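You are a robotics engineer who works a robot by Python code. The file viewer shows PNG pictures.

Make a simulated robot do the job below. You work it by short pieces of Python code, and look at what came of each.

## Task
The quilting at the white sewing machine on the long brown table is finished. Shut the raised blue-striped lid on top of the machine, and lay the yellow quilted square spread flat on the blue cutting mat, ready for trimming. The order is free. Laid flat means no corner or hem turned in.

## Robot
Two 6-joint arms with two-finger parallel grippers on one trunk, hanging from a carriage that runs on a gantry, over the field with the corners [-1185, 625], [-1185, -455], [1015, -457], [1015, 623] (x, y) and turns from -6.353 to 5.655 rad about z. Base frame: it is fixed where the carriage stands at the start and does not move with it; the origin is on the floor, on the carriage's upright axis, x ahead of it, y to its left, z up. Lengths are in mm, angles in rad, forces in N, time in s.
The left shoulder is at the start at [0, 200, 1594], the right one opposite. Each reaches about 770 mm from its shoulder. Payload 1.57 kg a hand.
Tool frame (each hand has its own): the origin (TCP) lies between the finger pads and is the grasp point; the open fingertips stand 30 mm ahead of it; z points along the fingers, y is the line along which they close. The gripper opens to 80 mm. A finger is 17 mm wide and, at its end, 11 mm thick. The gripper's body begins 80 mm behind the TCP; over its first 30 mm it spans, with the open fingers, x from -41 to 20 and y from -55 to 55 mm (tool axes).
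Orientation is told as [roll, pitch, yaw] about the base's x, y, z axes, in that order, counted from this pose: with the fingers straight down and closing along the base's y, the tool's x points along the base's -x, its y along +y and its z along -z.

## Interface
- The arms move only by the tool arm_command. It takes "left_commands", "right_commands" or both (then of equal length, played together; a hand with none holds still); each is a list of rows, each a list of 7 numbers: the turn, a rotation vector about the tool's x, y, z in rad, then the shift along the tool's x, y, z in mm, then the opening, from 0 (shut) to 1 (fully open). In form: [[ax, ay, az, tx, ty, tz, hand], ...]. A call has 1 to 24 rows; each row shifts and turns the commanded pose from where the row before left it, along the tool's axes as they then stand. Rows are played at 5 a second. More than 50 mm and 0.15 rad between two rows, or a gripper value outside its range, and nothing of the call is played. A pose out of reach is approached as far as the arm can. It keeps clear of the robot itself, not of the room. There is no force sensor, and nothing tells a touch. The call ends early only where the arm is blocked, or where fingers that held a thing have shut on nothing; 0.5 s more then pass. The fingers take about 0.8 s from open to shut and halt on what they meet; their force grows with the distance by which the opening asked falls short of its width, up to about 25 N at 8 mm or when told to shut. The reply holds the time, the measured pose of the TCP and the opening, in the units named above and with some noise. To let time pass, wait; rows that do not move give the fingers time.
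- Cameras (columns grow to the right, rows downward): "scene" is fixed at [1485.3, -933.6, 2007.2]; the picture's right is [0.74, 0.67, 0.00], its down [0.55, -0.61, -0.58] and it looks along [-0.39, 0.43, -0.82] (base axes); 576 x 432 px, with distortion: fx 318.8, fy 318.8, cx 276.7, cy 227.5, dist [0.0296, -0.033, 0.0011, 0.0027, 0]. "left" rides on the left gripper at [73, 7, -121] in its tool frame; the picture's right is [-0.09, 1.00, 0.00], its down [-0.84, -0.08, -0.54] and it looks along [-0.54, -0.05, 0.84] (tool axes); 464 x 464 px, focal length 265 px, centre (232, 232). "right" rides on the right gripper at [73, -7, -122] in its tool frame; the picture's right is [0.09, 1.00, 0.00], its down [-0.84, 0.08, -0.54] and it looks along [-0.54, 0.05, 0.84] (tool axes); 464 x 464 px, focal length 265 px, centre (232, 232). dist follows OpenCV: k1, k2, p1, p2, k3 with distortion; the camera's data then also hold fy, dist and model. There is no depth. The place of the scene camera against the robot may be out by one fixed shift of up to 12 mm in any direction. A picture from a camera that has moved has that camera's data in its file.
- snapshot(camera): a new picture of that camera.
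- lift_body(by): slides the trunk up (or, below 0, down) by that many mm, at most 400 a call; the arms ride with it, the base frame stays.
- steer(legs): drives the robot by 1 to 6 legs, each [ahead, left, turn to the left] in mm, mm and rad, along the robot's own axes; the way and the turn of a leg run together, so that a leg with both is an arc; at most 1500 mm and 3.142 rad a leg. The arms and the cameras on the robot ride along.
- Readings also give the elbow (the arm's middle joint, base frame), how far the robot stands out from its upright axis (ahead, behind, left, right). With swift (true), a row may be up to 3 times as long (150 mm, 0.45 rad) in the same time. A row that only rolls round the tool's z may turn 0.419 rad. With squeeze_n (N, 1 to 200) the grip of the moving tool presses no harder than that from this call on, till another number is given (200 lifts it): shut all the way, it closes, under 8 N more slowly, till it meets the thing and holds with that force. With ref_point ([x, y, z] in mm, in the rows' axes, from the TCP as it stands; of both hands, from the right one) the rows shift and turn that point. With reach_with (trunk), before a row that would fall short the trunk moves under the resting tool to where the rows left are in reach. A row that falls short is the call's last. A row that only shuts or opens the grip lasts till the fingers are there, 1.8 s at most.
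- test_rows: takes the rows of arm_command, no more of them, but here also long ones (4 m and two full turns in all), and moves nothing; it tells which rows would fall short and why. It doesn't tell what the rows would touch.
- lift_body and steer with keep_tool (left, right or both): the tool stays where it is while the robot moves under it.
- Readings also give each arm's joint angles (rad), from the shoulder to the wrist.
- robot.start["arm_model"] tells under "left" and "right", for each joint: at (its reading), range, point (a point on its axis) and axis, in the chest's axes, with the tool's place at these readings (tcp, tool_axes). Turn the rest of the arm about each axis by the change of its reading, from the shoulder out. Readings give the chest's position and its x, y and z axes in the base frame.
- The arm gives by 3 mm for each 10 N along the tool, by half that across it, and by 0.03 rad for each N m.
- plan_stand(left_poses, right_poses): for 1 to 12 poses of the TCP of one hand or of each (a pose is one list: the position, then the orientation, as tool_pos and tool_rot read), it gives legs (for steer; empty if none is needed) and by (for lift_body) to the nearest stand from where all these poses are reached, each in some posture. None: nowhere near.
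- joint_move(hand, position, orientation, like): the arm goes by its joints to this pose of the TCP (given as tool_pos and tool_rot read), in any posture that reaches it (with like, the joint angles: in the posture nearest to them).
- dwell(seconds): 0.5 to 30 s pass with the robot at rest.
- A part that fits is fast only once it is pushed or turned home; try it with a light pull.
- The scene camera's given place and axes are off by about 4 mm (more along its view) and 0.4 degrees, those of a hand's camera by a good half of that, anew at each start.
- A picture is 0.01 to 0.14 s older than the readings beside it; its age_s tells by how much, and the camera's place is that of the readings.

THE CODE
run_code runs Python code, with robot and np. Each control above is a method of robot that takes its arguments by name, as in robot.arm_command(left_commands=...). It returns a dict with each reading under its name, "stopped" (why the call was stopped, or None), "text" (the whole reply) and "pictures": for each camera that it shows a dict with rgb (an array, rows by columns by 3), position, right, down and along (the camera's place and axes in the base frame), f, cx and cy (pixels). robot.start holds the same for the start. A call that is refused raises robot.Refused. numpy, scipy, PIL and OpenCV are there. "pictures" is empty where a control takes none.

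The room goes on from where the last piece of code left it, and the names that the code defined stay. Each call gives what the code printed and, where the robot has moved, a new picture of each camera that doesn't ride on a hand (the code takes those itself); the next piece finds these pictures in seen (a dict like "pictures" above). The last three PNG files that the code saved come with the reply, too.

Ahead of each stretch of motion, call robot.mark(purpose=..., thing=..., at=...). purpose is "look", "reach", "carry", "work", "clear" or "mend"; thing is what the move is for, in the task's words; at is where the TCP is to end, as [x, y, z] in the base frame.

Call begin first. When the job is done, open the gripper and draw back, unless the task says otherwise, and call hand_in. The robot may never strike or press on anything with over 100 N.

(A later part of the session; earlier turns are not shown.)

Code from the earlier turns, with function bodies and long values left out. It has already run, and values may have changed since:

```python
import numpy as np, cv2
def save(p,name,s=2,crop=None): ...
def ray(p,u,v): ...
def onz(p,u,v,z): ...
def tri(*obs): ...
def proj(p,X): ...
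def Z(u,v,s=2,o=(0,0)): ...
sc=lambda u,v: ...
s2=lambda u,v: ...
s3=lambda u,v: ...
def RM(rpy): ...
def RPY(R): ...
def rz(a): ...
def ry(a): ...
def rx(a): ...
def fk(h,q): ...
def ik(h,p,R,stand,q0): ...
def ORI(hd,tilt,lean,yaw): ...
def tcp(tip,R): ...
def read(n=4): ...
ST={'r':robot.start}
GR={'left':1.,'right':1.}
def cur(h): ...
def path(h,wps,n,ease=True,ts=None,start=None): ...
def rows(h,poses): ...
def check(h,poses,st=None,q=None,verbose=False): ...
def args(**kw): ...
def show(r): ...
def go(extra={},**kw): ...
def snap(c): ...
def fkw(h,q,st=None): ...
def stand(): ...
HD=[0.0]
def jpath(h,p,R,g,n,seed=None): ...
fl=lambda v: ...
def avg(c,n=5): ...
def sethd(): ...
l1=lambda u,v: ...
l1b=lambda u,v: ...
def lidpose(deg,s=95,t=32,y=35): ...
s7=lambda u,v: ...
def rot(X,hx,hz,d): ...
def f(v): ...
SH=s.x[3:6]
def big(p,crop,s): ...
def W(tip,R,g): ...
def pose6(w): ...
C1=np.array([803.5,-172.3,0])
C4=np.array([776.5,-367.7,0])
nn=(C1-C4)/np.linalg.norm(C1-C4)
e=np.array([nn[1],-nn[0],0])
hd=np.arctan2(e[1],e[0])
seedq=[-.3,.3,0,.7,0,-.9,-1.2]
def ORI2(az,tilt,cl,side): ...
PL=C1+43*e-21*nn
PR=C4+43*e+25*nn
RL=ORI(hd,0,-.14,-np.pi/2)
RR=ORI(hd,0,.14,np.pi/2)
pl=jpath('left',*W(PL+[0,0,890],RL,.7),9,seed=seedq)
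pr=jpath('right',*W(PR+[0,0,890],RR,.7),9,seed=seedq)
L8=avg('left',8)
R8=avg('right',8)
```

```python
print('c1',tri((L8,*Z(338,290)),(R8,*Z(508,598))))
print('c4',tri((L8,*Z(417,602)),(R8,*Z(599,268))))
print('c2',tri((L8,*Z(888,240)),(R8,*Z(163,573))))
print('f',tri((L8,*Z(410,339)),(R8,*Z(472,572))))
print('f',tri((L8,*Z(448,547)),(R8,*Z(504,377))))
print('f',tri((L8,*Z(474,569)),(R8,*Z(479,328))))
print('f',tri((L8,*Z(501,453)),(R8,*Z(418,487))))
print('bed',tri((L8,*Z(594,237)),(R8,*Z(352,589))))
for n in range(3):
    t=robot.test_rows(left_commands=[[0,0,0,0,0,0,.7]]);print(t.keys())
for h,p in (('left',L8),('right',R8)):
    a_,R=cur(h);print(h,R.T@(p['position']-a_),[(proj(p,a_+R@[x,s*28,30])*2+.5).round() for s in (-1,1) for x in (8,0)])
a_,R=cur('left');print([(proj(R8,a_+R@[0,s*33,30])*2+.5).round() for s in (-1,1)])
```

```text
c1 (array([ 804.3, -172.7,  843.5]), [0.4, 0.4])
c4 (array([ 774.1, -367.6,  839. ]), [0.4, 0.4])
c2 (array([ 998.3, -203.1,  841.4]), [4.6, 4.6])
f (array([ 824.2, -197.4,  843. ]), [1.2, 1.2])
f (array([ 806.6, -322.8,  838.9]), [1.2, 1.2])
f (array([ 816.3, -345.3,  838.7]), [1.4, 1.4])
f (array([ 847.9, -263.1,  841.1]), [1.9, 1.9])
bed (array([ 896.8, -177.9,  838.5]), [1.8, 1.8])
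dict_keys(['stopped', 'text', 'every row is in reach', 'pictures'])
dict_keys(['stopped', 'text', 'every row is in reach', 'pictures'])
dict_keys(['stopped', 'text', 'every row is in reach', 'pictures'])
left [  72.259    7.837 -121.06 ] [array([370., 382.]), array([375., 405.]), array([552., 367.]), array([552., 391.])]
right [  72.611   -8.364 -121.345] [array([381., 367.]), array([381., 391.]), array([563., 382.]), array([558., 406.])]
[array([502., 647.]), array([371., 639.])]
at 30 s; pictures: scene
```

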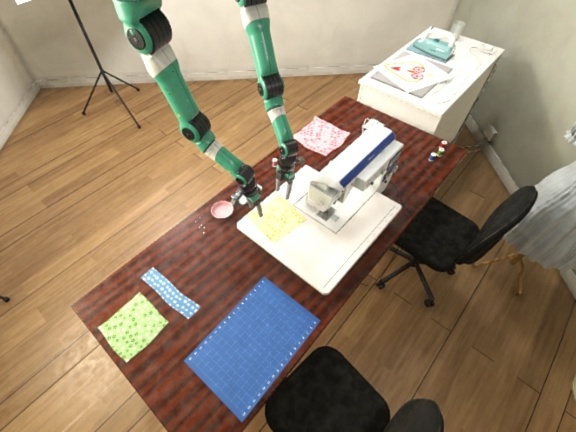

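```python
robot.mark(purpose='reach',thing='yellow quilted square',at=[820.,-352.,869.])
r=robot.lift_body(by=-50);ST['r']=r;show(r)
L9=avg('left');R9=avg('right');save(L9,'l.png');save(R9,'r.png')
```

```text
stopped: None t 31.0 base [574.1, -254.1, -0.014] chest [573.6, -254.6, 1545.8]
left [846.0, -195.2, 872.9] [0.001, -0.14, -1.711] gap 55.0 tip [ 845.4 -199.3  843.2] q [-0.36, 0.339, 0.0, 0.55, 0.18, -0.862, -1.449]
right [823.0, -352.7, 872.7] [-0.003, -0.138, 1.436] gap 56.1 tip [ 823.6 -348.6  843. ] q [-0.3, 0.148, 0.0, 0.859, 0.157, -0.955, -1.241]
at 31 s; pictures: scene, l.png, r.png
```

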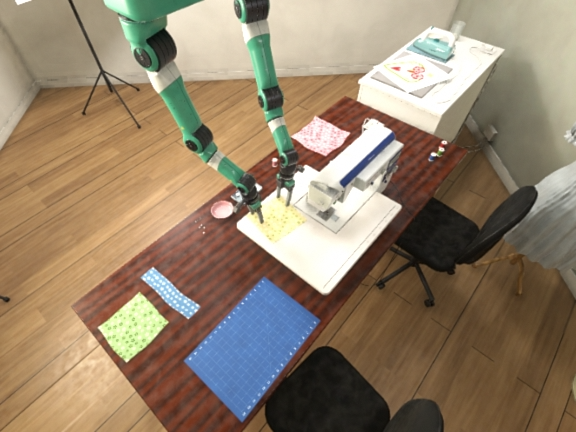

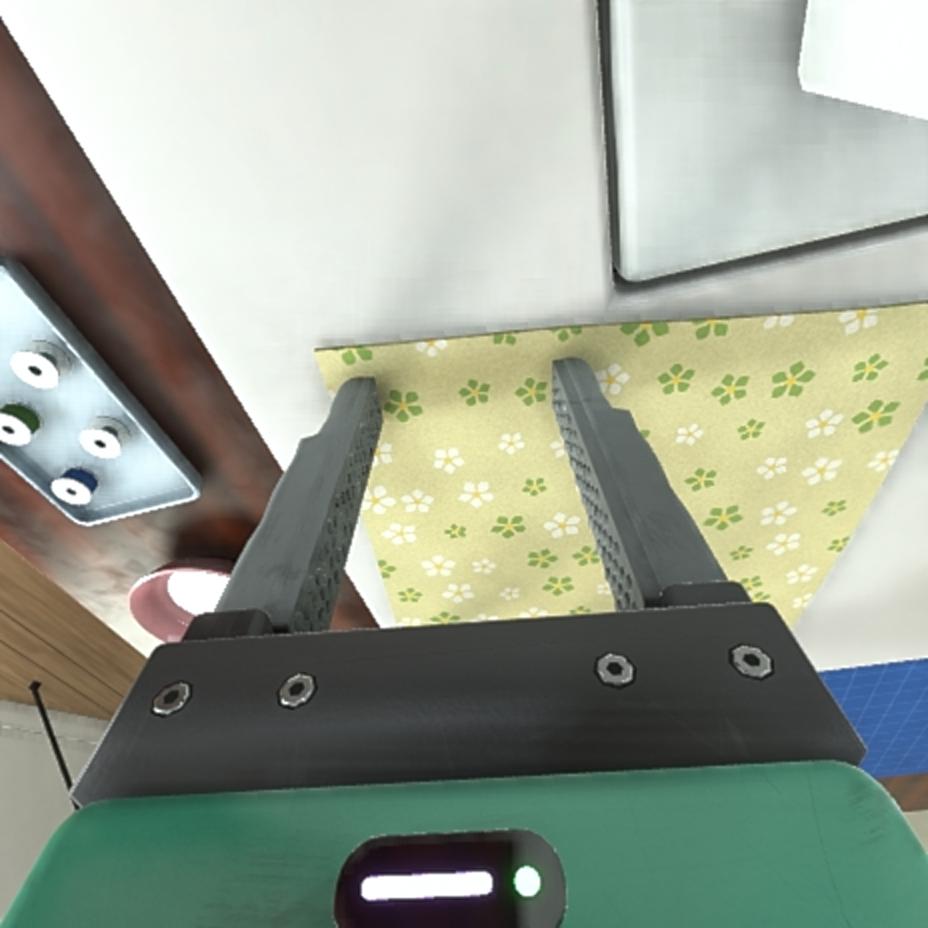

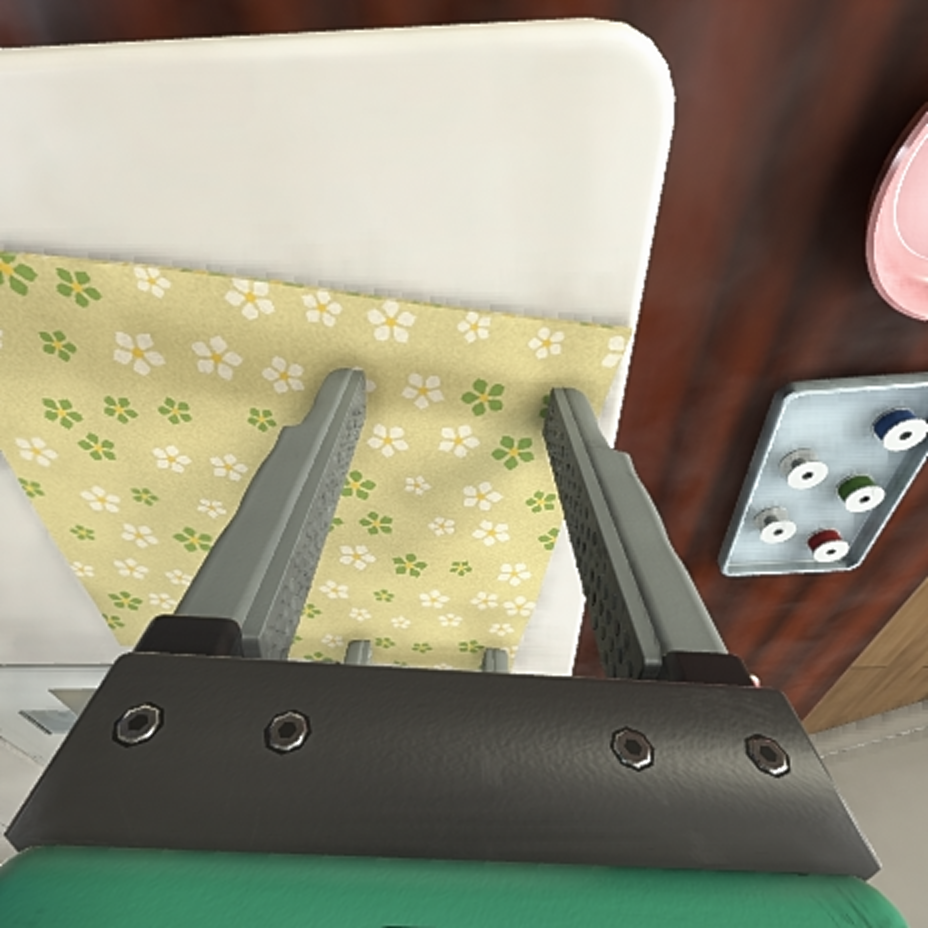

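```python
robot.mark(purpose='reach',thing='yellow quilted square',at=[823.,-353.,873.])
cl=[[0,0,0,0,0,0,0.]]
r=robot.arm_command(left_commands=cl,right_commands=cl);ST['r']=r;GR['left']=GR['right']=0.;show(r)
L10=avg('left');R10=avg('right');save(L10,'l.png');save(R10,'r.png')
```

```text
stopped: None t 36.1 base [574.1, -254.1, -0.014] chest [574.1, -254.7, 1545.5]
left [847.8, -196.0, 872.3] [0.007, -0.142, -1.708] gap 9.8 tip [ 847.4 -200.2  842.6] q [-0.363, 0.333, 0.0, 0.56, 0.178, -0.862, -1.442]
right [824.3, -351.8, 873.7] [-0.002, -0.146, 1.436] gap 4.6 tip [ 824.9 -347.5  844. ] q [-0.297, 0.148, 0.0, 0.859, 0.164, -0.951, -1.248]
at 36 s; pictures: scene, l.png, r.png
```

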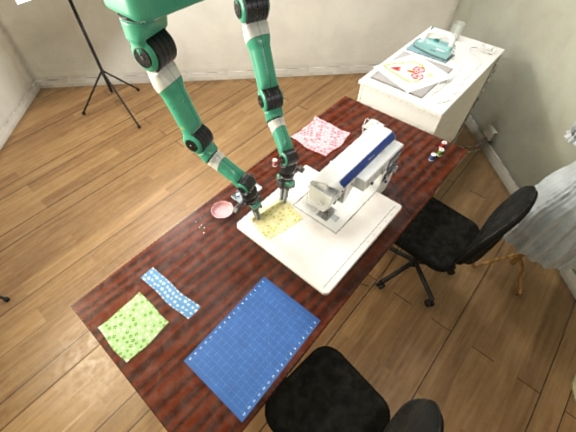

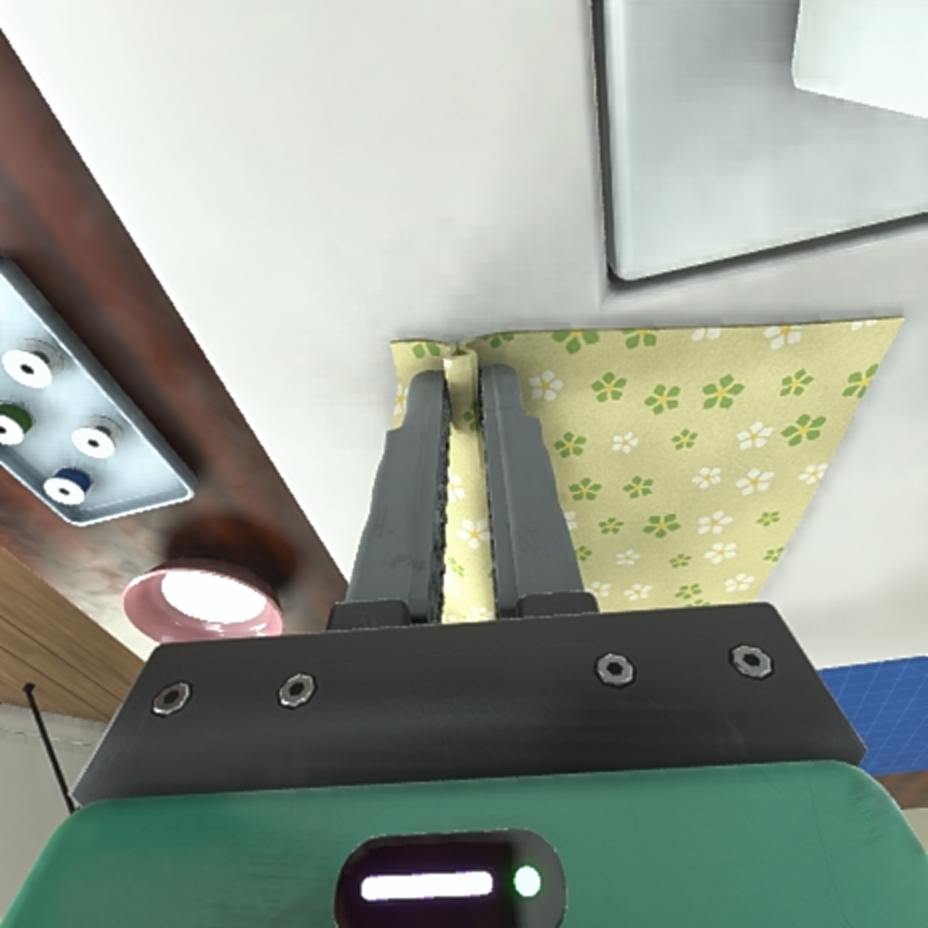

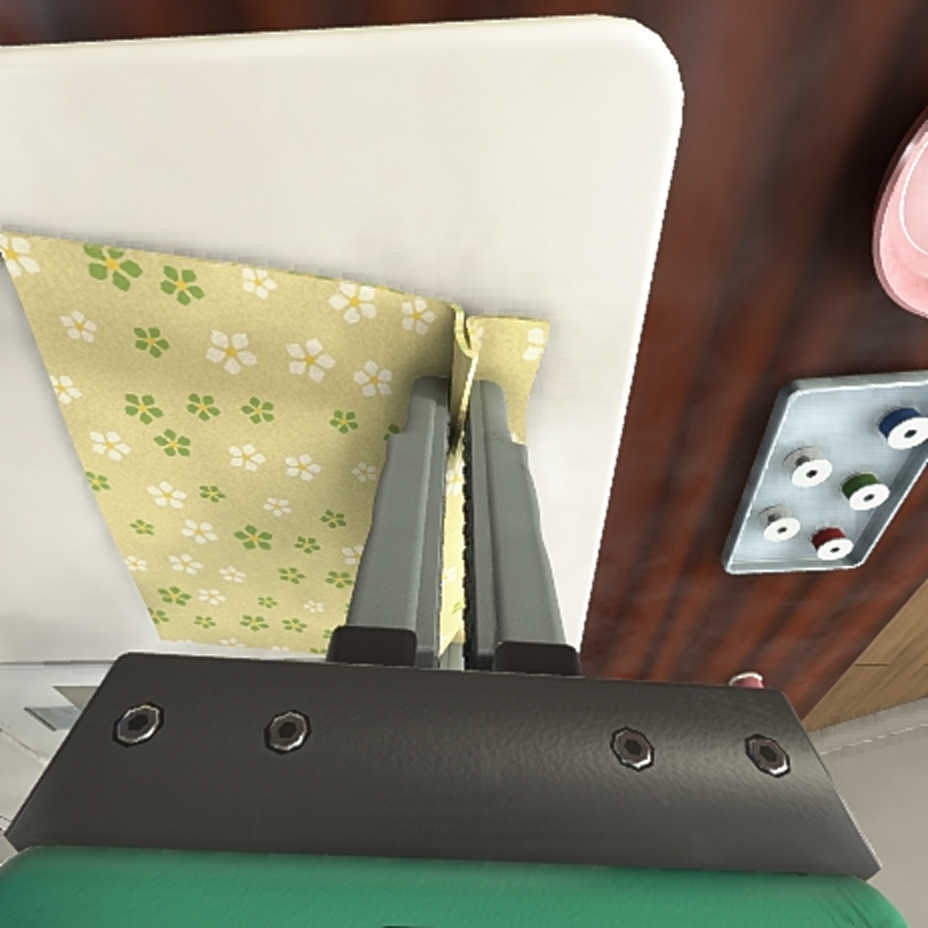

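```python
def tipof(h):
    p,R=cur(h);return p+30*R[:,2]
SEP=np.linalg.norm((tipof('left')-tipof('right'))[:2]);print(SEP)
def pair(c,hd,tilt,ll,lr,g=0.,sep=None):
    n=np.array([-np.sin(hd),np.cos(hd),0])*(sep or SEP-1)/2
    return W(np.array(c)+n,ORI(hd,tilt,ll,-np.pi/2),g),W(np.array(c)-n,ORI(hd,tilt,lr,np.pi/2),g)
def pairpath(keys,n,ts,ease=True):
    ws=[pair(*k) for k in keys]
    return path('left',[w[0] for w in ws],n,ts=ts,ease=ease),path('right',[w[1] for w in ws],n,ts=ts,ease=ease)
pl,pr=pairpath([((858,-278,915),hd,.32,-.14,.14),((880,-305,1005),hd,.66,-.17,.12)],12,[.48,1])
check('left',pl,verbose=True);check('right',pr,verbose=True)
print(robot.test_rows(**args(left=pl,right=pr))['text'])
```

```text
148.95508479768955
    [ 849. -196.  880.] [-0.37  0.27  0.    0.7   0.16 -0.9  -1.42] 0.0
    [ 851. -196.  889.] [-0.37  0.19  0.    0.87  0.14 -0.95 -1.4 ] 0.0
    [ 853. -197.  901.] [-0.39  0.13  0.    1.01  0.12 -0.96 -1.37] 3.1
    [ 855. -197.  915.] [-0.4   0.06  0.    1.14  0.1  -0.96 -1.35] 5.5
    [ 857. -198.  930.] [-0.41 -0.    0.    1.27  0.07 -0.96 -1.33] 5.9
    [ 860. -200.  946.] [-0.43 -0.06  0.    1.39  0.04 -0.96 -1.3 ] 4.8
    [ 863. -202.  963.] [-0.45 -0.11  0.    1.5   0.02 -0.96 -1.28] 2.1
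    [ 865. -206.  979.] [-0.47 -0.14  0.    1.58 -0.01 -0.95 -1.25] 0.0
    [ 868. -211.  994.] [-0.5  -0.17  0.    1.65 -0.05 -0.93 -1.21] 0.0
    [ 870. -216. 1008.] [-0.53 -0.19  0.    1.7  -0.09 -0.91 -1.18] 0.0
    [ 871. -221. 1020.] [-0.56 -0.21  0.    1.74 -0.12 -0.89 -1.14] 0.0
    [ 873. -224. 1028.] [-0.58 -0.22  0.    1.77 -0.15 -0.88 -1.11] 0.0
left ik err [0.0, 0.0, 3.1, 5.5, 5.9, 4.8, 2.1, 0.0, 0.0, 0.0, 0.0, 0.0] q end [-0.58 -0.22  0.    1.77 -0.15 -0.88 -1.11]
    [ 826. -352.  881.] [-0.3   0.11  0.    0.94  0.14 -0.96 -1.23] 1.4
    [ 828. -352.  890.] [-0.32  0.06  0.    1.04  0.12 -0.96 -1.2 ] 4.2
    [ 830. -352.  902.] [-0.34  0.    0.    1.15  0.08 -0.96 -1.16] 6.1
    [ 833. -353.  916.] [-0.36 -0.06  0.    1.27  0.04 -0.96 -1.13] 6.8
    [ 836. -353.  930.] [-0.38 -0.11  0.    1.39 -0.   -0.96 -1.09] 6.3
    [ 839. -354.  946.] [-0.41 -0.16  0.    1.49 -0.05 -0.96 -1.05] 5.0
    [ 841. -357.  963.] [-0.43 -0.21  0.    1.59 -0.11 -0.96 -1.01] 3.5
    [ 844. -361.  979.] [-0.45 -0.25  0.    1.67 -0.16 -0.96 -0.98] 1.6
    [ 846. -366.  994.] [-0.46 -0.28  0.    1.75 -0.2  -0.96 -0.95] 0.0
    [ 848. -371. 1008.] [-0.46 -0.32  0.    1.8  -0.24 -0.94 -0.94] 0.0
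    [ 850. -376. 1020.] [-0.46 -0.34  0.    1.85 -0.28 -0.92 -0.93] 0.0
    [ 851. -379. 1029.] [-0.46 -0.36  0.    1.88 -0.3  -0.91 -0.92] 0.0
right ik err [1.4, 4.2, 6.1, 6.8, 6.3, 5.0, 3.5, 1.6, 0.0, 0.0, 0.0, 0.0] q end [-0.46 -0.36  0.    1.88 -0.3  -0.91 -0.92]
left_commands 12 max rot 0.068 shift 16.8
right_commands 12 max rot 0.068 shift 16.8
left hand would fall short: row 3, 4 (row 3: joint 5 at its end (1 is at the shoulder); short by 8.0 mm and 0.035 rad; another posture of the arm reaches the last pose; with reach_with the robot looks for a place from which the rows are in reach)
right hand would fall short: row 2, 4 (row 2: joint 5 at its end (1 is at the shoulder); short by 8.0 mm and 0.035 rad; another posture of the arm reaches the last pose; with reach_with the robot looks for a place from which the rows are in reach)
at 36 s; pictures: scene
```

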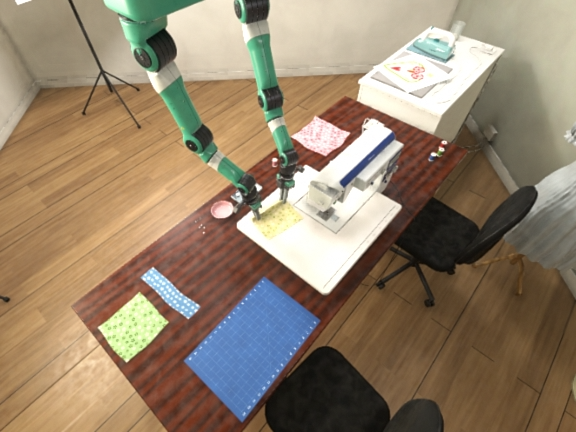

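```python
pl,pr=pairpath([((856,-279,915),hd,.40,-.14,.14),((880,-305,1005),hd,.72,-.17,.12)],12,[.5,1])
check('left',pl);check('right',pr)
t=robot.test_rows(**args(left=pl,right=pr))['text'];print(t)
if t.startswith('every'):
    robot.mark(purpose='carry',thing='yellow quilted square',at=fl(pr[-1][0]))
    r=go(left=pl,right=pr)
    L11=avg('left');R11=avg('right');S11=avg('scene');save(L11,'l.png');save(R11,'r.png');save(S11,'s.png',6,(220,130,390,280))
```

```text
left ik err [0.0, 0.0, 0.0, 0.0, 0.0, 0.0, 0.0, 0.0, 0.0, 0.0, 0.0, 0.0] q end [-0.61 -0.25  0.    1.75 -0.22 -0.79 -1.05]
right ik err [0.2, 1.0, 0.1, 0.0, 0.0, 0.0, 0.0, 0.0, 0.0, 0.0, 0.0, 0.0] q end [-0.5  -0.39  0.    1.86 -0.4  -0.83 -0.82]
left_commands 12 max rot 0.081 shift 17.1
right_commands 12 max rot 0.082 shift 17.1
every row is in reach
left_commands 12 max rot 0.081 shift 17.1
right_commands 12 max rot 0.082 shift 17.1
stopped: None t 39.2 base [574.1, -254.1, -0.014] chest [573.4, -254.7, 1545.4]
left [867.0, -222.9, 1025.8] [0.718, -0.128, -1.822] gap 3.8 tip [ 885.4 -230.6 1003.4] q [-0.609, -0.26, 0.0, 1.759, -0.218, -0.796, -1.049]
right [846.1, -379.6, 1023.7] [-0.717, -0.083, 1.515] gap 4.4 tip [ 865.9 -378.8 1001.2] q [-0.522, -0.389, 0.0, 1.855, -0.408, -0.843, -0.805]
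at 40 s; pictures: scene, l.png, r.png, s.png
```

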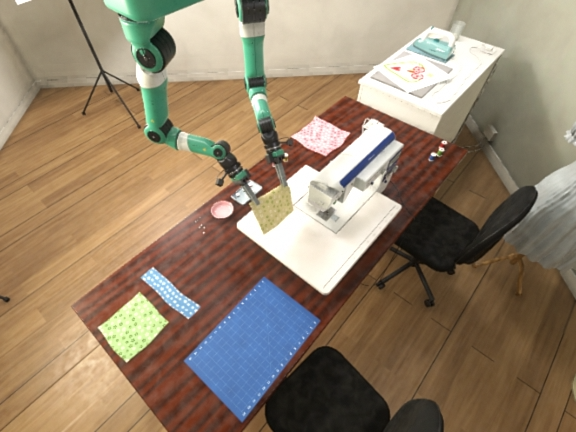

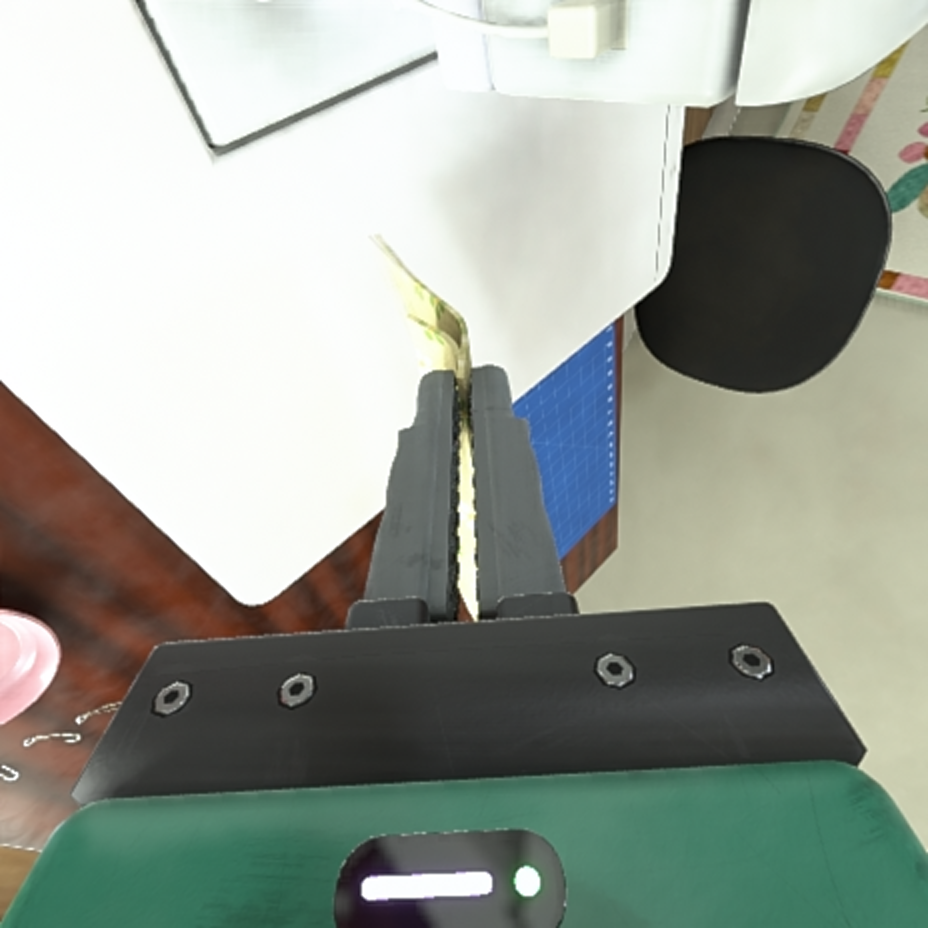

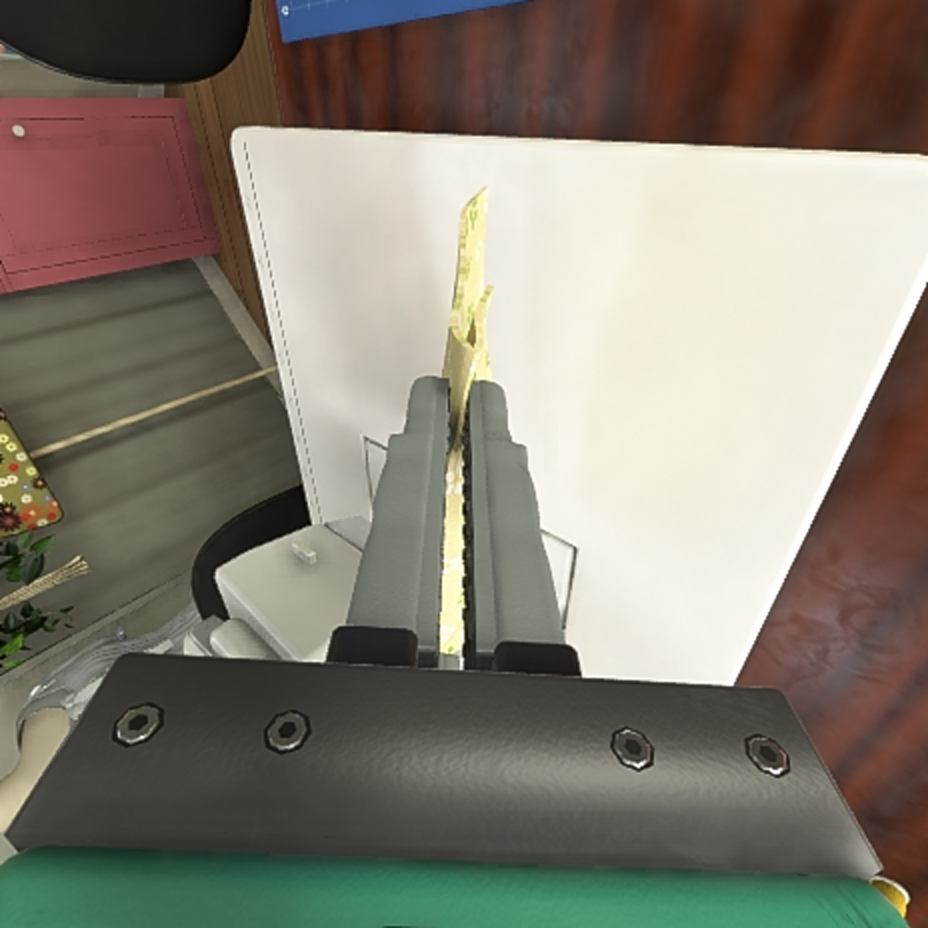

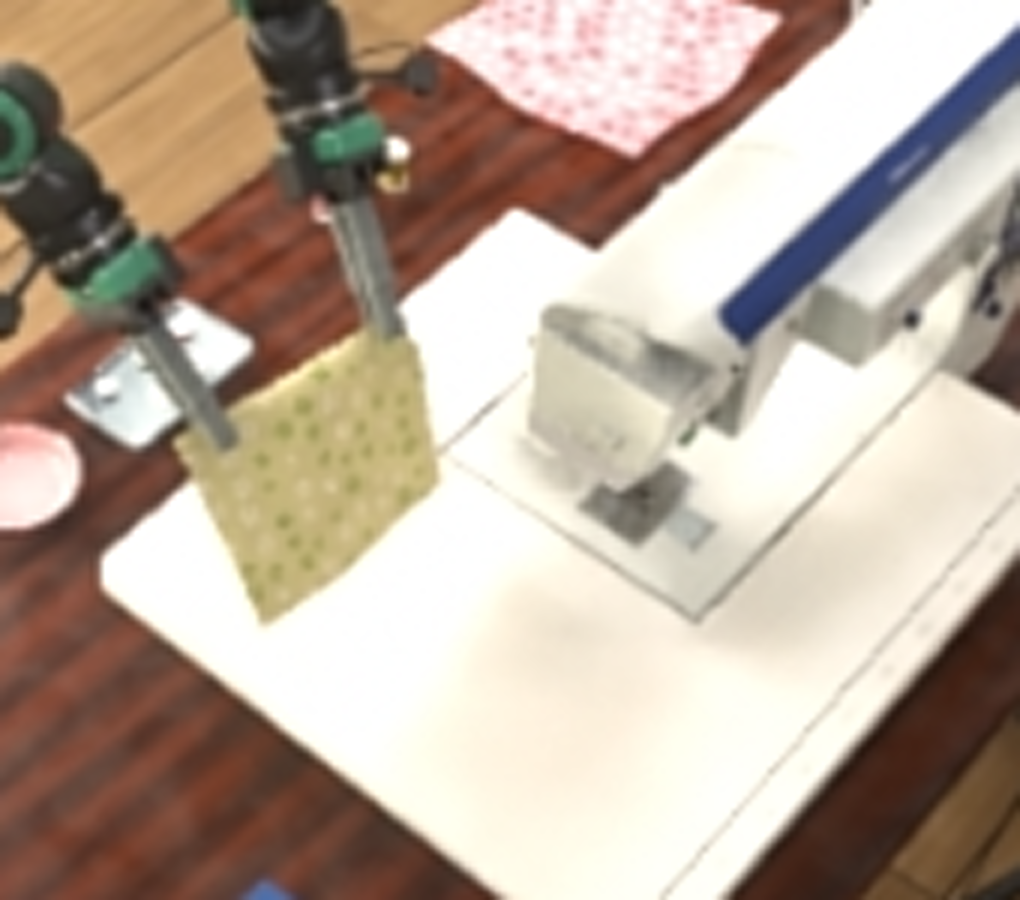

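```python
robot.mark(purpose='carry',thing='yellow quilted square',at=[1152.,-578.,1024.])
r=robot.steer(legs=[[0,-196,0],[310,5,0]]);ST['r']=r;sethd();show(r);print(HD)
L12=avg('left');R12=avg('right');S12=avg('scene');save(L12,'l.png');save(R12,'r.png')
```

```text
stopped: stopped in leg 2: the robot was blocked (the scanner: something stands in the base's way); the commanded pose is now the measured one t 44.2 base [601.0, -451.9, -0.017] chest [604.7, -453.5, 1544.6]
left [896.8, -418.4, 1022.7] [0.721, -0.13, -1.821] gap 3.8 tip [ 915.3 -426.1 1000.4] q [-0.609, -0.26, 0.0, 1.756, -0.218, -0.792, -1.047]
right [876.5, -574.2, 1024.5] [-0.717, -0.083, 1.515] gap 4.4 tip [ 896.3 -573.4 1002. ] q [-0.524, -0.389, 0.0, 1.855, -0.41, -0.843, -0.801]
[-0.018101643346214988]
at 44 s; pictures: scene, l.png, r.png
```

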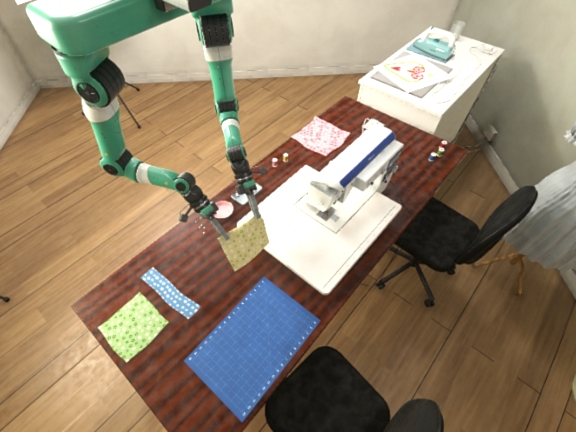

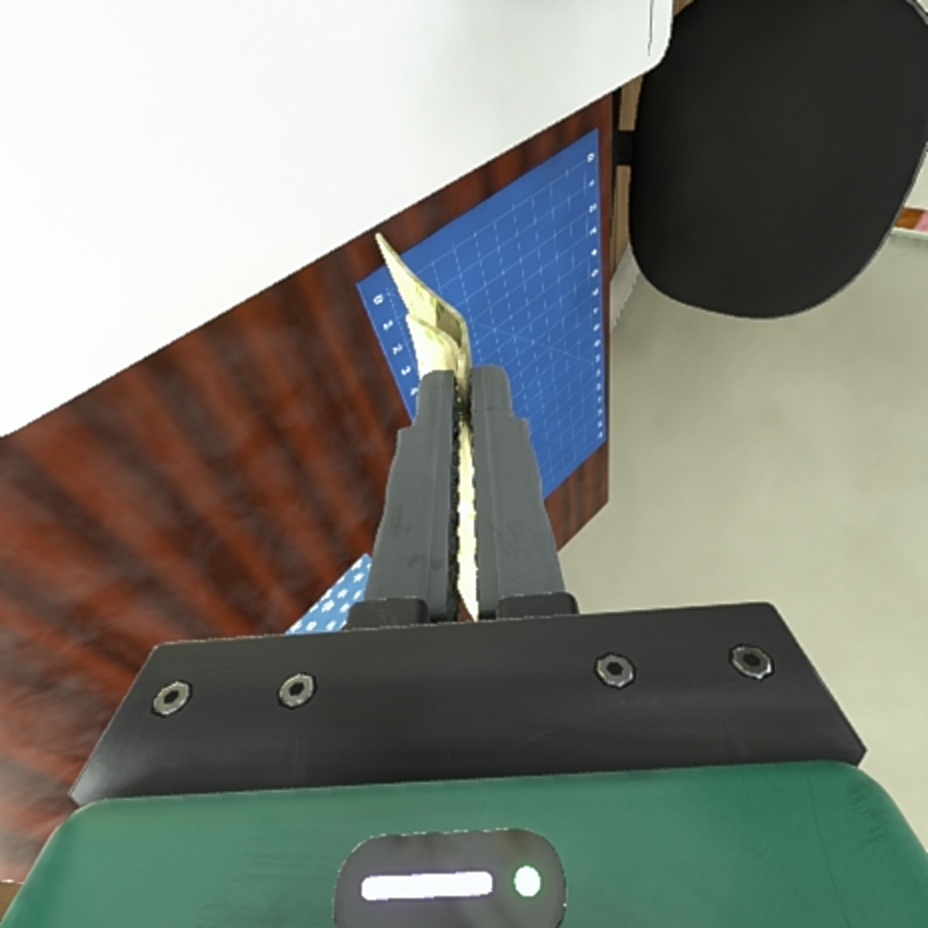

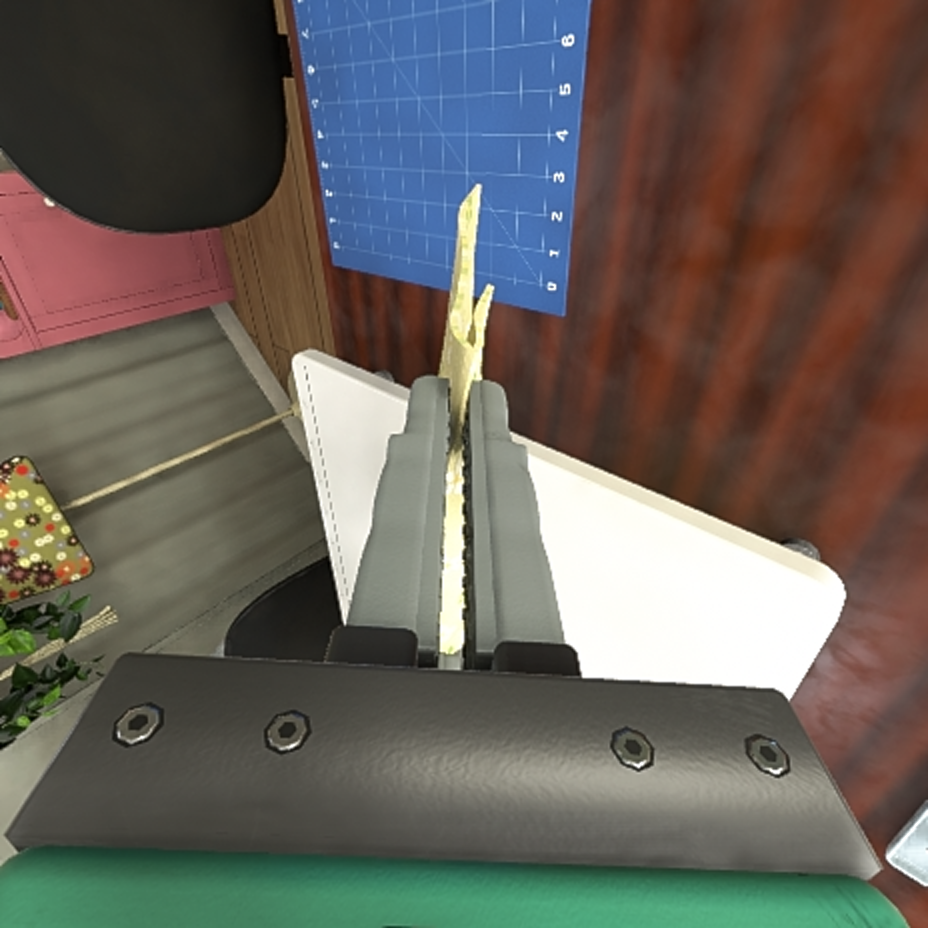

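```python
print('m1',tri((L12,*Z(356,285)),(R12,*Z(565,316))))
print('m2',tri((L12,*Z(598,127)),(R12,*Z(332,264))))
print('0',tri((L12,*Z(378,299)),(R12,*Z(552,286))),'2',tri((L12,*Z(397,348)),(R12,*Z(557,216))))
print('near edge',onz(R12,*Z(590,0),742).round(), 'far',onz(L12,*Z(606,441),742).round())
print('bed edge',[onz(R12,*Z(*uv),839).round() for uv in [(320,358),(560,467),(800,568)]],[onz(L12,*Z(*uv),839).round() for uv in [(0,437),(640,80)]])
save(S12,'s.png',8,(200,185,300,295))
```

```text
m1 (array([1011.9, -510.4,  751.2]), [0.9, 0.9])
m2 (array([1313.3, -502.7,  748.8]), [3.5, 3.5])
0 (array([1026.6, -530.9,  750.3]), [1.2, 1.2]) 2 (array([1028.5, -581.2,  749.2]), [0.9, 0.9])
near edge [1024. -702.  742.] far [1332. -961.  742.]
bed edge [array([1233., -442.,  839.]), array([ 953., -438.,  839.]), array([ 799., -440.,  839.])] [array([ 789., -439.,  839.]), array([1241., -441.,  839.])]
at 44 s; pictures: s.png
```

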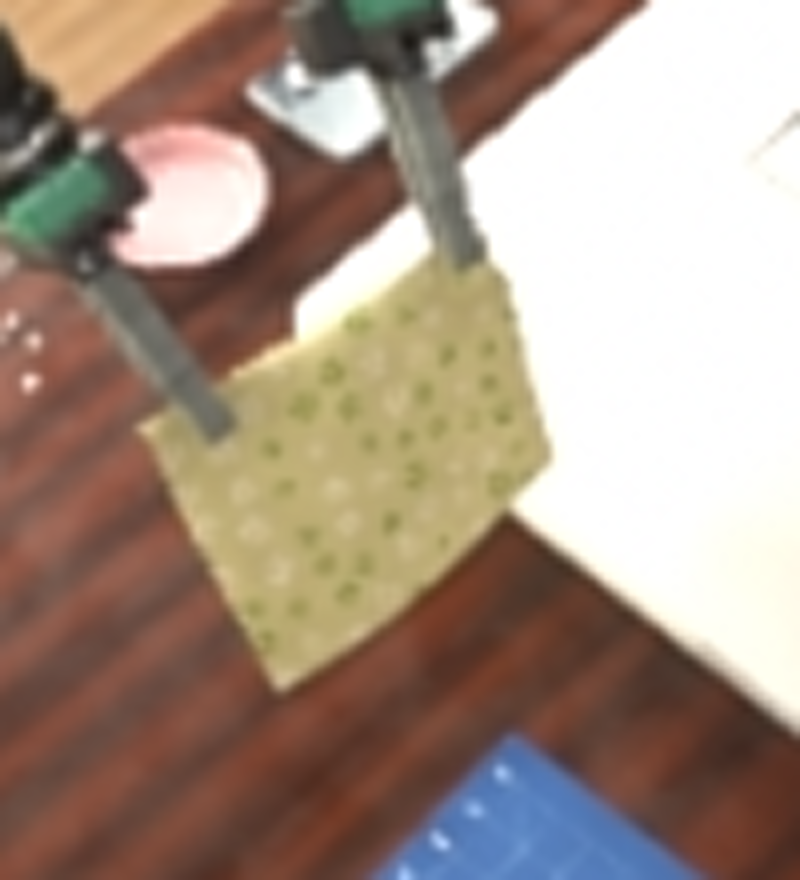

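```python
s8=lambda u,v:Z(u,v,8,(200,185))
S12c=dict(S12);S12c['position']=S12['position']-SH
print('bottom L',tri((L12,*Z(379,233)),(S12c,*s8(553,461))),'tip',tipof('left'))
print('bottom R',tri((R12,*Z(480,184)),(S12c,*s8(282,692))),'tip',tipof('right'))
def boxd(p,lo,hi): return np.linalg.norm(np.maximum(np.maximum(np.array(lo)-p,p-np.array(hi)),0))
def clear(p,R):
    pts=[([73,7,-121],30),([0,0,-155],45),([0,0,-225],45)]+[([x,y,z],3) for x in(-41,20) for y in(-55,55) for z in(-80,-125)]
    return min(min(boxd(p+R@np.array(a),(775,-442,820),(1290,160,840)),(p+R@np.array(a))[2]-750)-r for a,r in pts)
st0=stand();print(st0)
for yc in (-660,-690):
 for h_ in (-.018,-.25):
  for cz in (1120,1160,1200,1240):
    st=(st0[0],st0[1],h_,cz);o=[];cl_=[]
    for i,h in enumerate(('left','right')):
        for x,z,t in [(1190,880,1.1),(1135,815,1.0),(1095,775,.85)]:
            w=pair((x,yc,z),.02,t,-.25,0.)[i];q,er=ik(h,w[0],w[1],st,[-.3,.5,0,1.2,0,-.7,-1.4]);o.append('%4.1f/%.2f/%.2f'%(er,q[3],q[5]));cl_.append(clear(w[0],w[1]))
        o.append('|')
    print(yc,h_,cz,' '.join(o),round(min(cl_)))
```

```text
bottom L (array([ 977.4, -427.6,  873.1]), [0.8, 0.8]) tip [ 915.264 -426.134 1000.356]
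bottom R (array([ 981.1, -620.1,  895.5]), [1.7, 1.7]) tip [ 896.288 -573.428 1001.964]
(604.7, -453.5, -0.018101643346214988, 1544.6)
-660 -0.018 1120  6.2/1.29/-0.96 17.1/1.38/-0.96 38.3/1.37/-0.96 | 37.1/1.69/-0.96 40.7/1.81/-0.96 61.7/1.83/-0.96 | 15
-660 -0.018 1160  0.0/1.22/-0.87  0.0/1.32/-0.93 14.7/1.31/-0.96 | 15.6/1.66/-0.96 18.0/1.75/-0.96 38.3/1.75/-0.96 | 15
-660 -0.018 1200  0.0/1.08/-0.74  0.0/1.16/-0.79  0.0/1.21/-0.90 |  0.0/1.60/-0.92  0.0/1.67/-0.93 14.4/1.67/-0.96 | 15
-660 -0.018 1240  0.0/0.90/-0.59  0.0/0.96/-0.63  0.0/1.01/-0.73 |  0.0/1.47/-0.77  0.0/1.52/-0.77  0.0/1.55/-0.89 | 15
-660 -0.25 1120 28.4/1.49/-0.96 35.3/1.56/-0.96 54.7/1.56/-0.96 | 19.0/1.47/-0.96 28.4/1.60/-0.96 52.2/1.61/-0.96 | 15
-660 -0.25 1160  8.0/1.46/-0.96 13.5/1.50/-0.96 31.6/1.49/-0.96 |  0.0/1.44/-0.95  5.7/1.55/-0.96 28.4/1.54/-0.96 | 15
-660 -0.25 1200  0.0/1.37/-0.88  0.0/1.41/-0.91  7.8/1.41/-0.96 |  0.0/1.33/-0.81  0.0/1.44/-0.85  4.0/1.48/-0.96 | 15
-660 -0.25 1240  0.0/1.22/-0.75  0.0/1.24/-0.77  0.0/1.26/-0.86 |  0.0/1.19/-0.66  0.0/1.27/-0.69  0.0/1.32/-0.82 | 15
-690 -0.018 1120  0.0/1.17/-0.95 11.6/1.25/-0.96 32.7/1.23/-0.96 | 37.4/1.65/-0.96 42.4/1.76/-0.96 63.8/1.78/-0.96 | 42
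-690 -0.018 1160  0.0/1.06/-0.83  0.0/1.17/-0.90  9.1/1.19/-0.96 | 16.2/1.62/-0.96 19.9/1.70/-0.96 40.5/1.71/-0.96 | 42
-690 -0.018 1200  0.0/0.91/-0.70  0.0/1.00/-0.76  0.0/1.06/-0.86 |  0.0/1.56/-0.92  0.0/1.63/-0.94 16.8/1.62/-0.96 | 42
-690 -0.018 1240  0.0/0.66/-0.54  0.0/0.74/-0.59  0.0/0.81/-0.69 |  0.0/1.43/-0.78  0.0/1.47/-0.79  0.0/1.51/-0.91 | 42
-690 -0.25 1120 23.5/1.37/-0.96 32.4/1.44/-0.96 52.0/1.43/-0.96 | 18.3/1.42/-0.96 28.8/1.55/-0.96 53.0/1.56/-0.96 | 42
-690 -0.25 1160  3.5/1.34/-0.96 10.8/1.38/-0.96 28.8/1.36/-0.96 |  0.0/1.40/-0.94  6.4/1.50/-0.96 29.3/1.50/-0.96 | 42
-690 -0.25 1200  0.0/1.23/-0.86  0.0/1.27/-0.89  4.9/1.29/-0.96 |  0.0/1.28/-0.81  0.0/1.39/-0.85  4.9/1.43/-0.96 | 42
-690 -0.25 1240  0.0/1.07/-0.73  0.0/1.09/-0.75  0.0/1.12/-0.84 |  0.0/1.13/-0.66  0.0/1.22/-0.70  0.0/1.27/-0.83 | 42
at 44 s; pictures: none, as the robot has not moved
```

```python
for cz in (1225,1235,1245,1255):
    st=(st0[0],st0[1],st0[2],cz);o=[];cl_=[]
    for i,h in enumerate(('left','right')):
        for x,z,t in [(1160,880,1.0),(1160,860,.95),(1120,783,.8),(1120,783,.74),(1120,783,.68)]:
            w=pair((x,-685,z),.02,t,-.25,0.02)[i];q,er=ik(h,w[0],w[1],st,[-.3,.5,0,1.2,0,-.7,-1.4]);o.append('%4.1f/%.2f/%.2f'%(er,q[3],q[5]));cl_.append(clear(w[0],w[1]))
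        o.append('|')
    print(cz,' '.join(o),round(min(cl_)))
```

```text
1225  0.0/1.05/-0.83  0.0/0.96/-0.80  0.0/0.82/-0.75  0.0/0.80/-0.80  0.0/0.76/-0.83 | 14.2/1.60/-0.96 14.0/1.53/-0.96 12.2/1.45/-0.96 24.7/1.39/-0.96 36.7/1.32/-0.96 | 43
1235  0.0/1.01/-0.79  0.0/0.91/-0.76  0.0/0.74/-0.70  0.0/0.72/-0.74  0.0/0.68/-0.78 |  8.5/1.58/-0.96  8.1/1.52/-0.96  5.9/1.43/-0.96 18.3/1.37/-0.96 30.1/1.30/-0.96 | 43
1245  0.0/0.96/-0.75  0.0/0.86/-0.72  0.0/0.65/-0.64  0.0/0.63/-0.68  0.0/0.58/-0.71 |  2.7/1.57/-0.96  2.3/1.50/-0.96  0.0/1.40/-0.96 11.8/1.35/-0.96 23.5/1.28/-0.96 | 43
1255  0.0/0.91/-0.71  0.0/0.80/-0.67  0.0/0.53/-0.56  0.0/0.50/-0.60  0.0/0.43/-0.61 |  0.0/1.54/-0.94  0.0/1.47/-0.94  0.0/1.36/-0.92  5.2/1.33/-0.96 16.8/1.26/-0.96 | 43
at 44 s; pictures: none, as the robot has not moved
```

```python
for h_ in (-.25,-.32,-.38):
 for cz in (1275,1290,1305):
    st=(st0[0],st0[1],h_,cz);o=[];cl_=[]
    for i,h in enumerate(('left','right')):
        for x,z,t in [(1170,885,.92),(1145,820,.72),(1125,783,.6),(1125,783,.52),(1135,760,.5)]:
            w=pair((x,-690,z),.02,t,-.25,-0.02)[i];q,er=ik(h,w[0],w[1],st,[-.3,.5,0,1.2,0,-.7,-1.4]);o.append('%4.1f/%.2f/%.2f'%(er,q[3],q[5]));cl_.append(clear(w[0],w[1]))
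        o.append('|')
    print(h_,cz,' '.join(o),round(min(cl_)))
```

```text
-0.25 1275  0.0/1.09/-0.86  0.0/0.88/-0.84  0.0/0.72/-0.80  0.0/0.63/-0.83 10.0/0.25/-0.59 |  0.0/1.15/-0.84  0.0/0.93/-0.86  0.0/0.77/-0.86  0.0/0.63/-0.89 12.3/0.25/-0.66 | 46
-0.25 1290  0.0/1.02/-0.80  0.0/0.78/-0.76  0.0/0.56/-0.69  0.0/0.41/-0.68 17.9/0.25/-0.56 |  0.0/1.08/-0.77  0.0/0.84/-0.79  0.0/0.63/-0.76  0.0/0.41/-0.74 20.0/0.25/-0.63 | 46
-0.25 1305  0.0/0.94/-0.74  0.0/0.64/-0.67  2.4/0.25/-0.50  6.3/0.25/-0.57 26.1/0.25/-0.53 |  0.0/1.01/-0.71  0.0/0.72/-0.70  0.0/0.38/-0.60  6.1/0.25/-0.62 27.9/0.25/-0.59 | 46
-0.32 1275  0.0/1.18/-0.90  0.0/1.00/-0.89  0.0/0.87/-0.87  0.0/0.81/-0.92  0.0/0.31/-0.63 |  0.0/1.03/-0.79  0.0/0.78/-0.79  0.0/0.55/-0.75  2.5/0.25/-0.69 23.5/0.25/-0.65 | 46
-0.32 1290  0.0/1.12/-0.84  0.0/0.91/-0.82  0.0/0.75/-0.78  0.0/0.68/-0.82  7.8/0.25/-0.57 |  0.0/0.96/-0.72  0.0/0.66/-0.70  1.9/0.25/-0.56  9.7/0.25/-0.65 31.0/0.25/-0.62 | 46
-0.32 1305  0.0/1.04/-0.78  0.0/0.81/-0.74  0.0/0.59/-0.68  0.0/0.49/-0.70 16.2/0.25/-0.53 |  0.0/0.87/-0.65  0.0/0.46/-0.58  9.9/0.25/-0.53 17.2/0.25/-0.62 38.8/0.25/-0.59 | 46
-0.38 1275  0.0/1.26/-0.93  0.0/1.09/-0.93  0.0/0.97/-0.92  1.6/0.91/-0.96  0.0/0.63/-0.80 |  0.0/0.92/-0.74  0.0/0.61/-0.71  3.9/0.25/-0.59 12.2/0.25/-0.68 33.0/0.25/-0.65 | 46
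-0.38 1290  0.0/1.20/-0.88  0.0/1.01/-0.87  0.0/0.87/-0.84  0.0/0.82/-0.89  0.0/0.37/-0.63 |  0.0/0.84/-0.67  0.0/0.36/-0.56 11.5/0.25/-0.56 19.2/0.25/-0.65 40.5/0.25/-0.62 | 46
-0.38 1305  0.0/1.13/-0.82  0.0/0.92/-0.80  0.0/0.75/-0.75  0.0/0.69/-0.80  7.5/0.25/-0.53 |  0.0/0.73/-0.59  6.8/0.25/-0.47 19.4/0.25/-0.53 26.6/0.25/-0.62 48.2/0.25/-0.59 | 46
at 44 s; pictures: none, as the robot has not moved
```

```python
robot.mark(purpose='carry',thing='yellow quilted square',at=[841.,-634.,1024.])
r=robot.steer(legs=[[0,0,-.233]]);ST['r']=r;sethd();show(r);print(HD)
```

```text
stopped: stopped in leg 1: the robot was blocked (the scanner: something stands in the base's way); the commanded pose is now the measured one t 47.6 base [607.5, -449.8, -0.143] chest [604.7, -453.5, 1544.6]
left [900.2, -457.6, 1025.2] [0.72, -0.129, -1.947] gap 3.8 tip [ 917.5 -467.6 1002.8] q [-0.609, -0.26, 0.0, 1.756, -0.218, -0.791, -1.047]
right [858.4, -607.2, 1024.1] [-0.718, -0.084, 1.386] gap 4.4 tip [ 878.1 -609.  1001.6] q [-0.524, -0.389, 0.0, 1.855, -0.41, -0.843, -0.801]
[-0.14571544928364788]
at 48 s; pictures: scene
```

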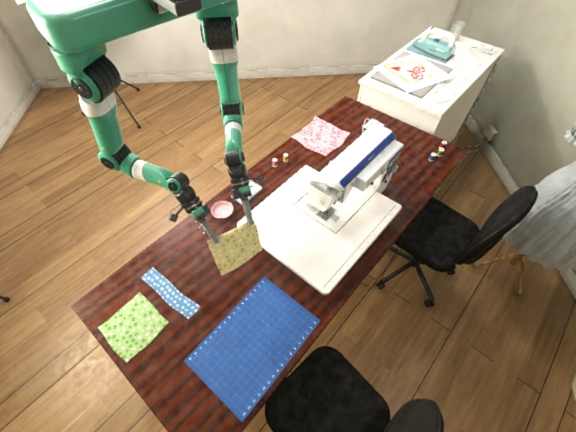

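```python
st0=stand()
for yc in (-672,-682):
 for cz in (1260,1272,1284):
    st=(st0[0],st0[1],st0[2],cz);o=[];cl_=[]
    for i,h in enumerate(('left','right')):
        for x,z,t in [(1170,885,.92),(1145,820,.74),(1122,783,.62),(1122,783,.56),(1110,762,.55)]:
            w=pair((x,yc,z),.02,t,-.23,-0.0)[i];q,er=ik(h,w[0],w[1],st,[-.3,.5,0,1.2,0,-.7,-1.4]);o.append('%4.1f/%.2f/%.2f'%(er,q[3],q[5]));cl_.append(clear(w[0],w[1]))
        o.append('|')
    print(yc,cz,' '.join(o),round(min(cl_)))
```

```text
-672 1260  0.0/1.09/-0.88  0.0/0.90/-0.86  0.0/0.78/-0.85  0.0/0.72/-0.88  0.0/0.65/-0.81 |  0.4/1.37/-0.96  5.5/1.18/-0.96 11.0/1.06/-0.96 18.6/0.93/-0.96 11.6/0.96/-0.96 | 34
-672 1272  0.0/1.03/-0.83  0.0/0.82/-0.80  0.0/0.67/-0.77  0.0/0.61/-0.79  0.0/0.50/-0.71 |  0.0/1.33/-0.92  0.0/1.16/-0.94  2.6/1.05/-0.96 10.1/0.93/-0.96  2.9/0.96/-0.96 | 34
-672 1284  0.0/0.98/-0.79  0.0/0.73/-0.73  0.0/0.53/-0.68  0.0/0.42/-0.68  2.4/0.25/-0.55 |  0.0/1.28/-0.87  0.0/1.10/-0.89  0.0/1.00/-0.92  1.5/0.93/-0.96  0.0/0.90/-0.92 | 34
-682 1260  0.0/1.03/-0.86  0.0/0.83/-0.83  0.0/0.69/-0.81  0.0/0.62/-0.83  0.0/0.53/-0.76 |  0.3/1.35/-0.96  5.2/1.17/-0.96 10.4/1.04/-0.96 17.7/0.91/-0.96 10.8/0.94/-0.96 | 42
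-682 1272  0.0/0.97/-0.82  0.0/0.74/-0.77  0.0/0.56/-0.72  0.0/0.46/-0.72  1.1/0.25/-0.58 |  0.0/1.31/-0.92  0.0/1.14/-0.94  2.0/1.03/-0.96  9.2/0.91/-0.96  2.1/0.94/-0.96 | 42
-682 1284  0.0/0.91/-0.77  0.0/0.63/-0.69  0.1/0.25/-0.54  3.2/0.25/-0.59  7.5/0.25/-0.56 |  0.0/1.26/-0.87  0.0/1.08/-0.89  0.0/0.98/-0.92  0.6/0.91/-0.96  0.0/0.88/-0.91 | 42
at 48 s; pictures: none, as the robot has not moved
```

```python
c0=(tipof('left')+tipof('right'))/2;d_=tipof('left')-tipof('right');h0=np.arctan2(-d_[0],d_[1]);print(c0,h0,np.linalg.norm(d_))
pl,pr=pairpath([((1035,-612,1075),-.12,.92,-.2,.06),((1170,-672,1154),.02,.92,-.23,0.)],14,[.5,1])
check('left',pl);check('right',pr)
print([round(np.linalg.norm(a[0]+30*a[1][:,2]-b[0]-30*b[1][:,2]),1) for a,b in zip(pl,pr)])
t=robot.test_rows(**args(left=pl,right=pr))['text'];print(t)
```

```text
[ 897.84  -538.265 1002.21 ] -0.2716463254754834 146.78465392681875
left ik err [0.0, 0.0, 0.0, 0.0, 0.0, 0.0, 0.0, 0.0, 0.0, 0.0, 0.0, 0.0, 0.0, 0.0] q end [-0.56  0.63  0.    1.02 -0.49 -0.82 -0.78]
right ik err [0.0, 0.0, 0.0, 0.0, 0.0, 0.0, 0.0, 0.0, 0.0, 0.0, 0.0, 0.0, 0.0, 0.0] q end [ 0.1   0.48  0.    1.31  0.27 -0.9  -1.9 ]
[np.float64(146.9), np.float64(147.1), np.float64(147.3), np.float64(147.5), np.float64(147.7), np.float64(147.9), np.float64(148.0), np.float64(148.0), np.float64(148.1), np.float64(148.1), np.float64(148.1), np.float64(148.1), np.float64(148.0), np.float64(148.0)]
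left_commands 14 max rot 0.043 shift 28.0
right_commands 14 max rot 0.041 shift 31.4
every row is in reach
at 48 s; pictures: scene
```

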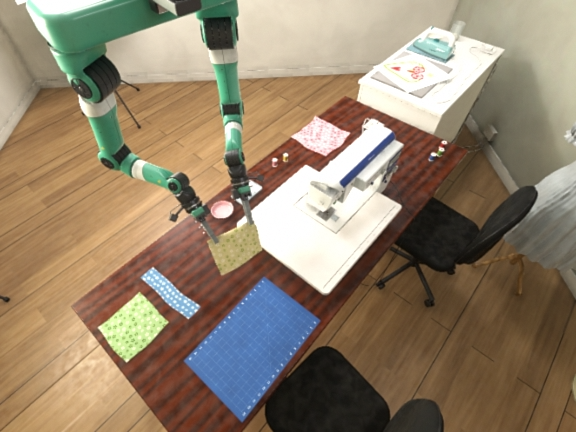

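```python
robot.mark(purpose='carry',thing='yellow quilted square',at=fl(pr[-1][0]-[0,0,269]))
r=go(left=pl,right=pr)
if r['stopped'] is None:
    r=robot.lift_body(by=-269);ST['r']=r;show(r)
L13=avg('left');R13=avg('right');S13=avg('scene');save(L13,'l.png');save(R13,'r.png');save(S13,'s.png',5,(150,220,350,432))
```

```text
left_commands 14 max rot 0.043 shift 28.0
right_commands 14 max rot 0.041 shift 31.4
stopped: None t 51.0 base [607.5, -449.8, -0.143] chest [604.7, -453.5, 1544.6]
left [1144.9, -591.4, 1171.2] [0.934, -0.14, -1.737] gap 3.8 tip [1168.3 -597.8 1153.5] q [-0.564, 0.634, 0.0, 1.009, -0.497, -0.815, -0.77]
right [1147.1, -746.7, 1171.7] [-0.918, -0.001, 1.591] gap 4.3 tip [1170.9 -746.2 1153.5] q [0.105, 0.482, 0.0, 1.306, 0.272, -0.906, -1.908]
stopped: None t 54.8 base [607.5, -449.8, -0.143] chest [604.1, -451.5, 1275.1]
left [1144.5, -591.4, 902.5] [0.934, -0.14, -1.737] gap 3.8 tip [1167.9 -597.8  884.8] q [-0.565, 0.634, 0.0, 1.018, -0.494, -0.822, -0.773]
right [1148.1, -746.2, 905.1] [-0.918, -0.001, 1.591] gap 4.3 tip [1171.9 -745.7  886.9] q [0.105, 0.483, 0.0, 1.311, 0.271, -0.911, -1.906]
at 56 s; pictures: scene, l.png, r.png, s.png
```

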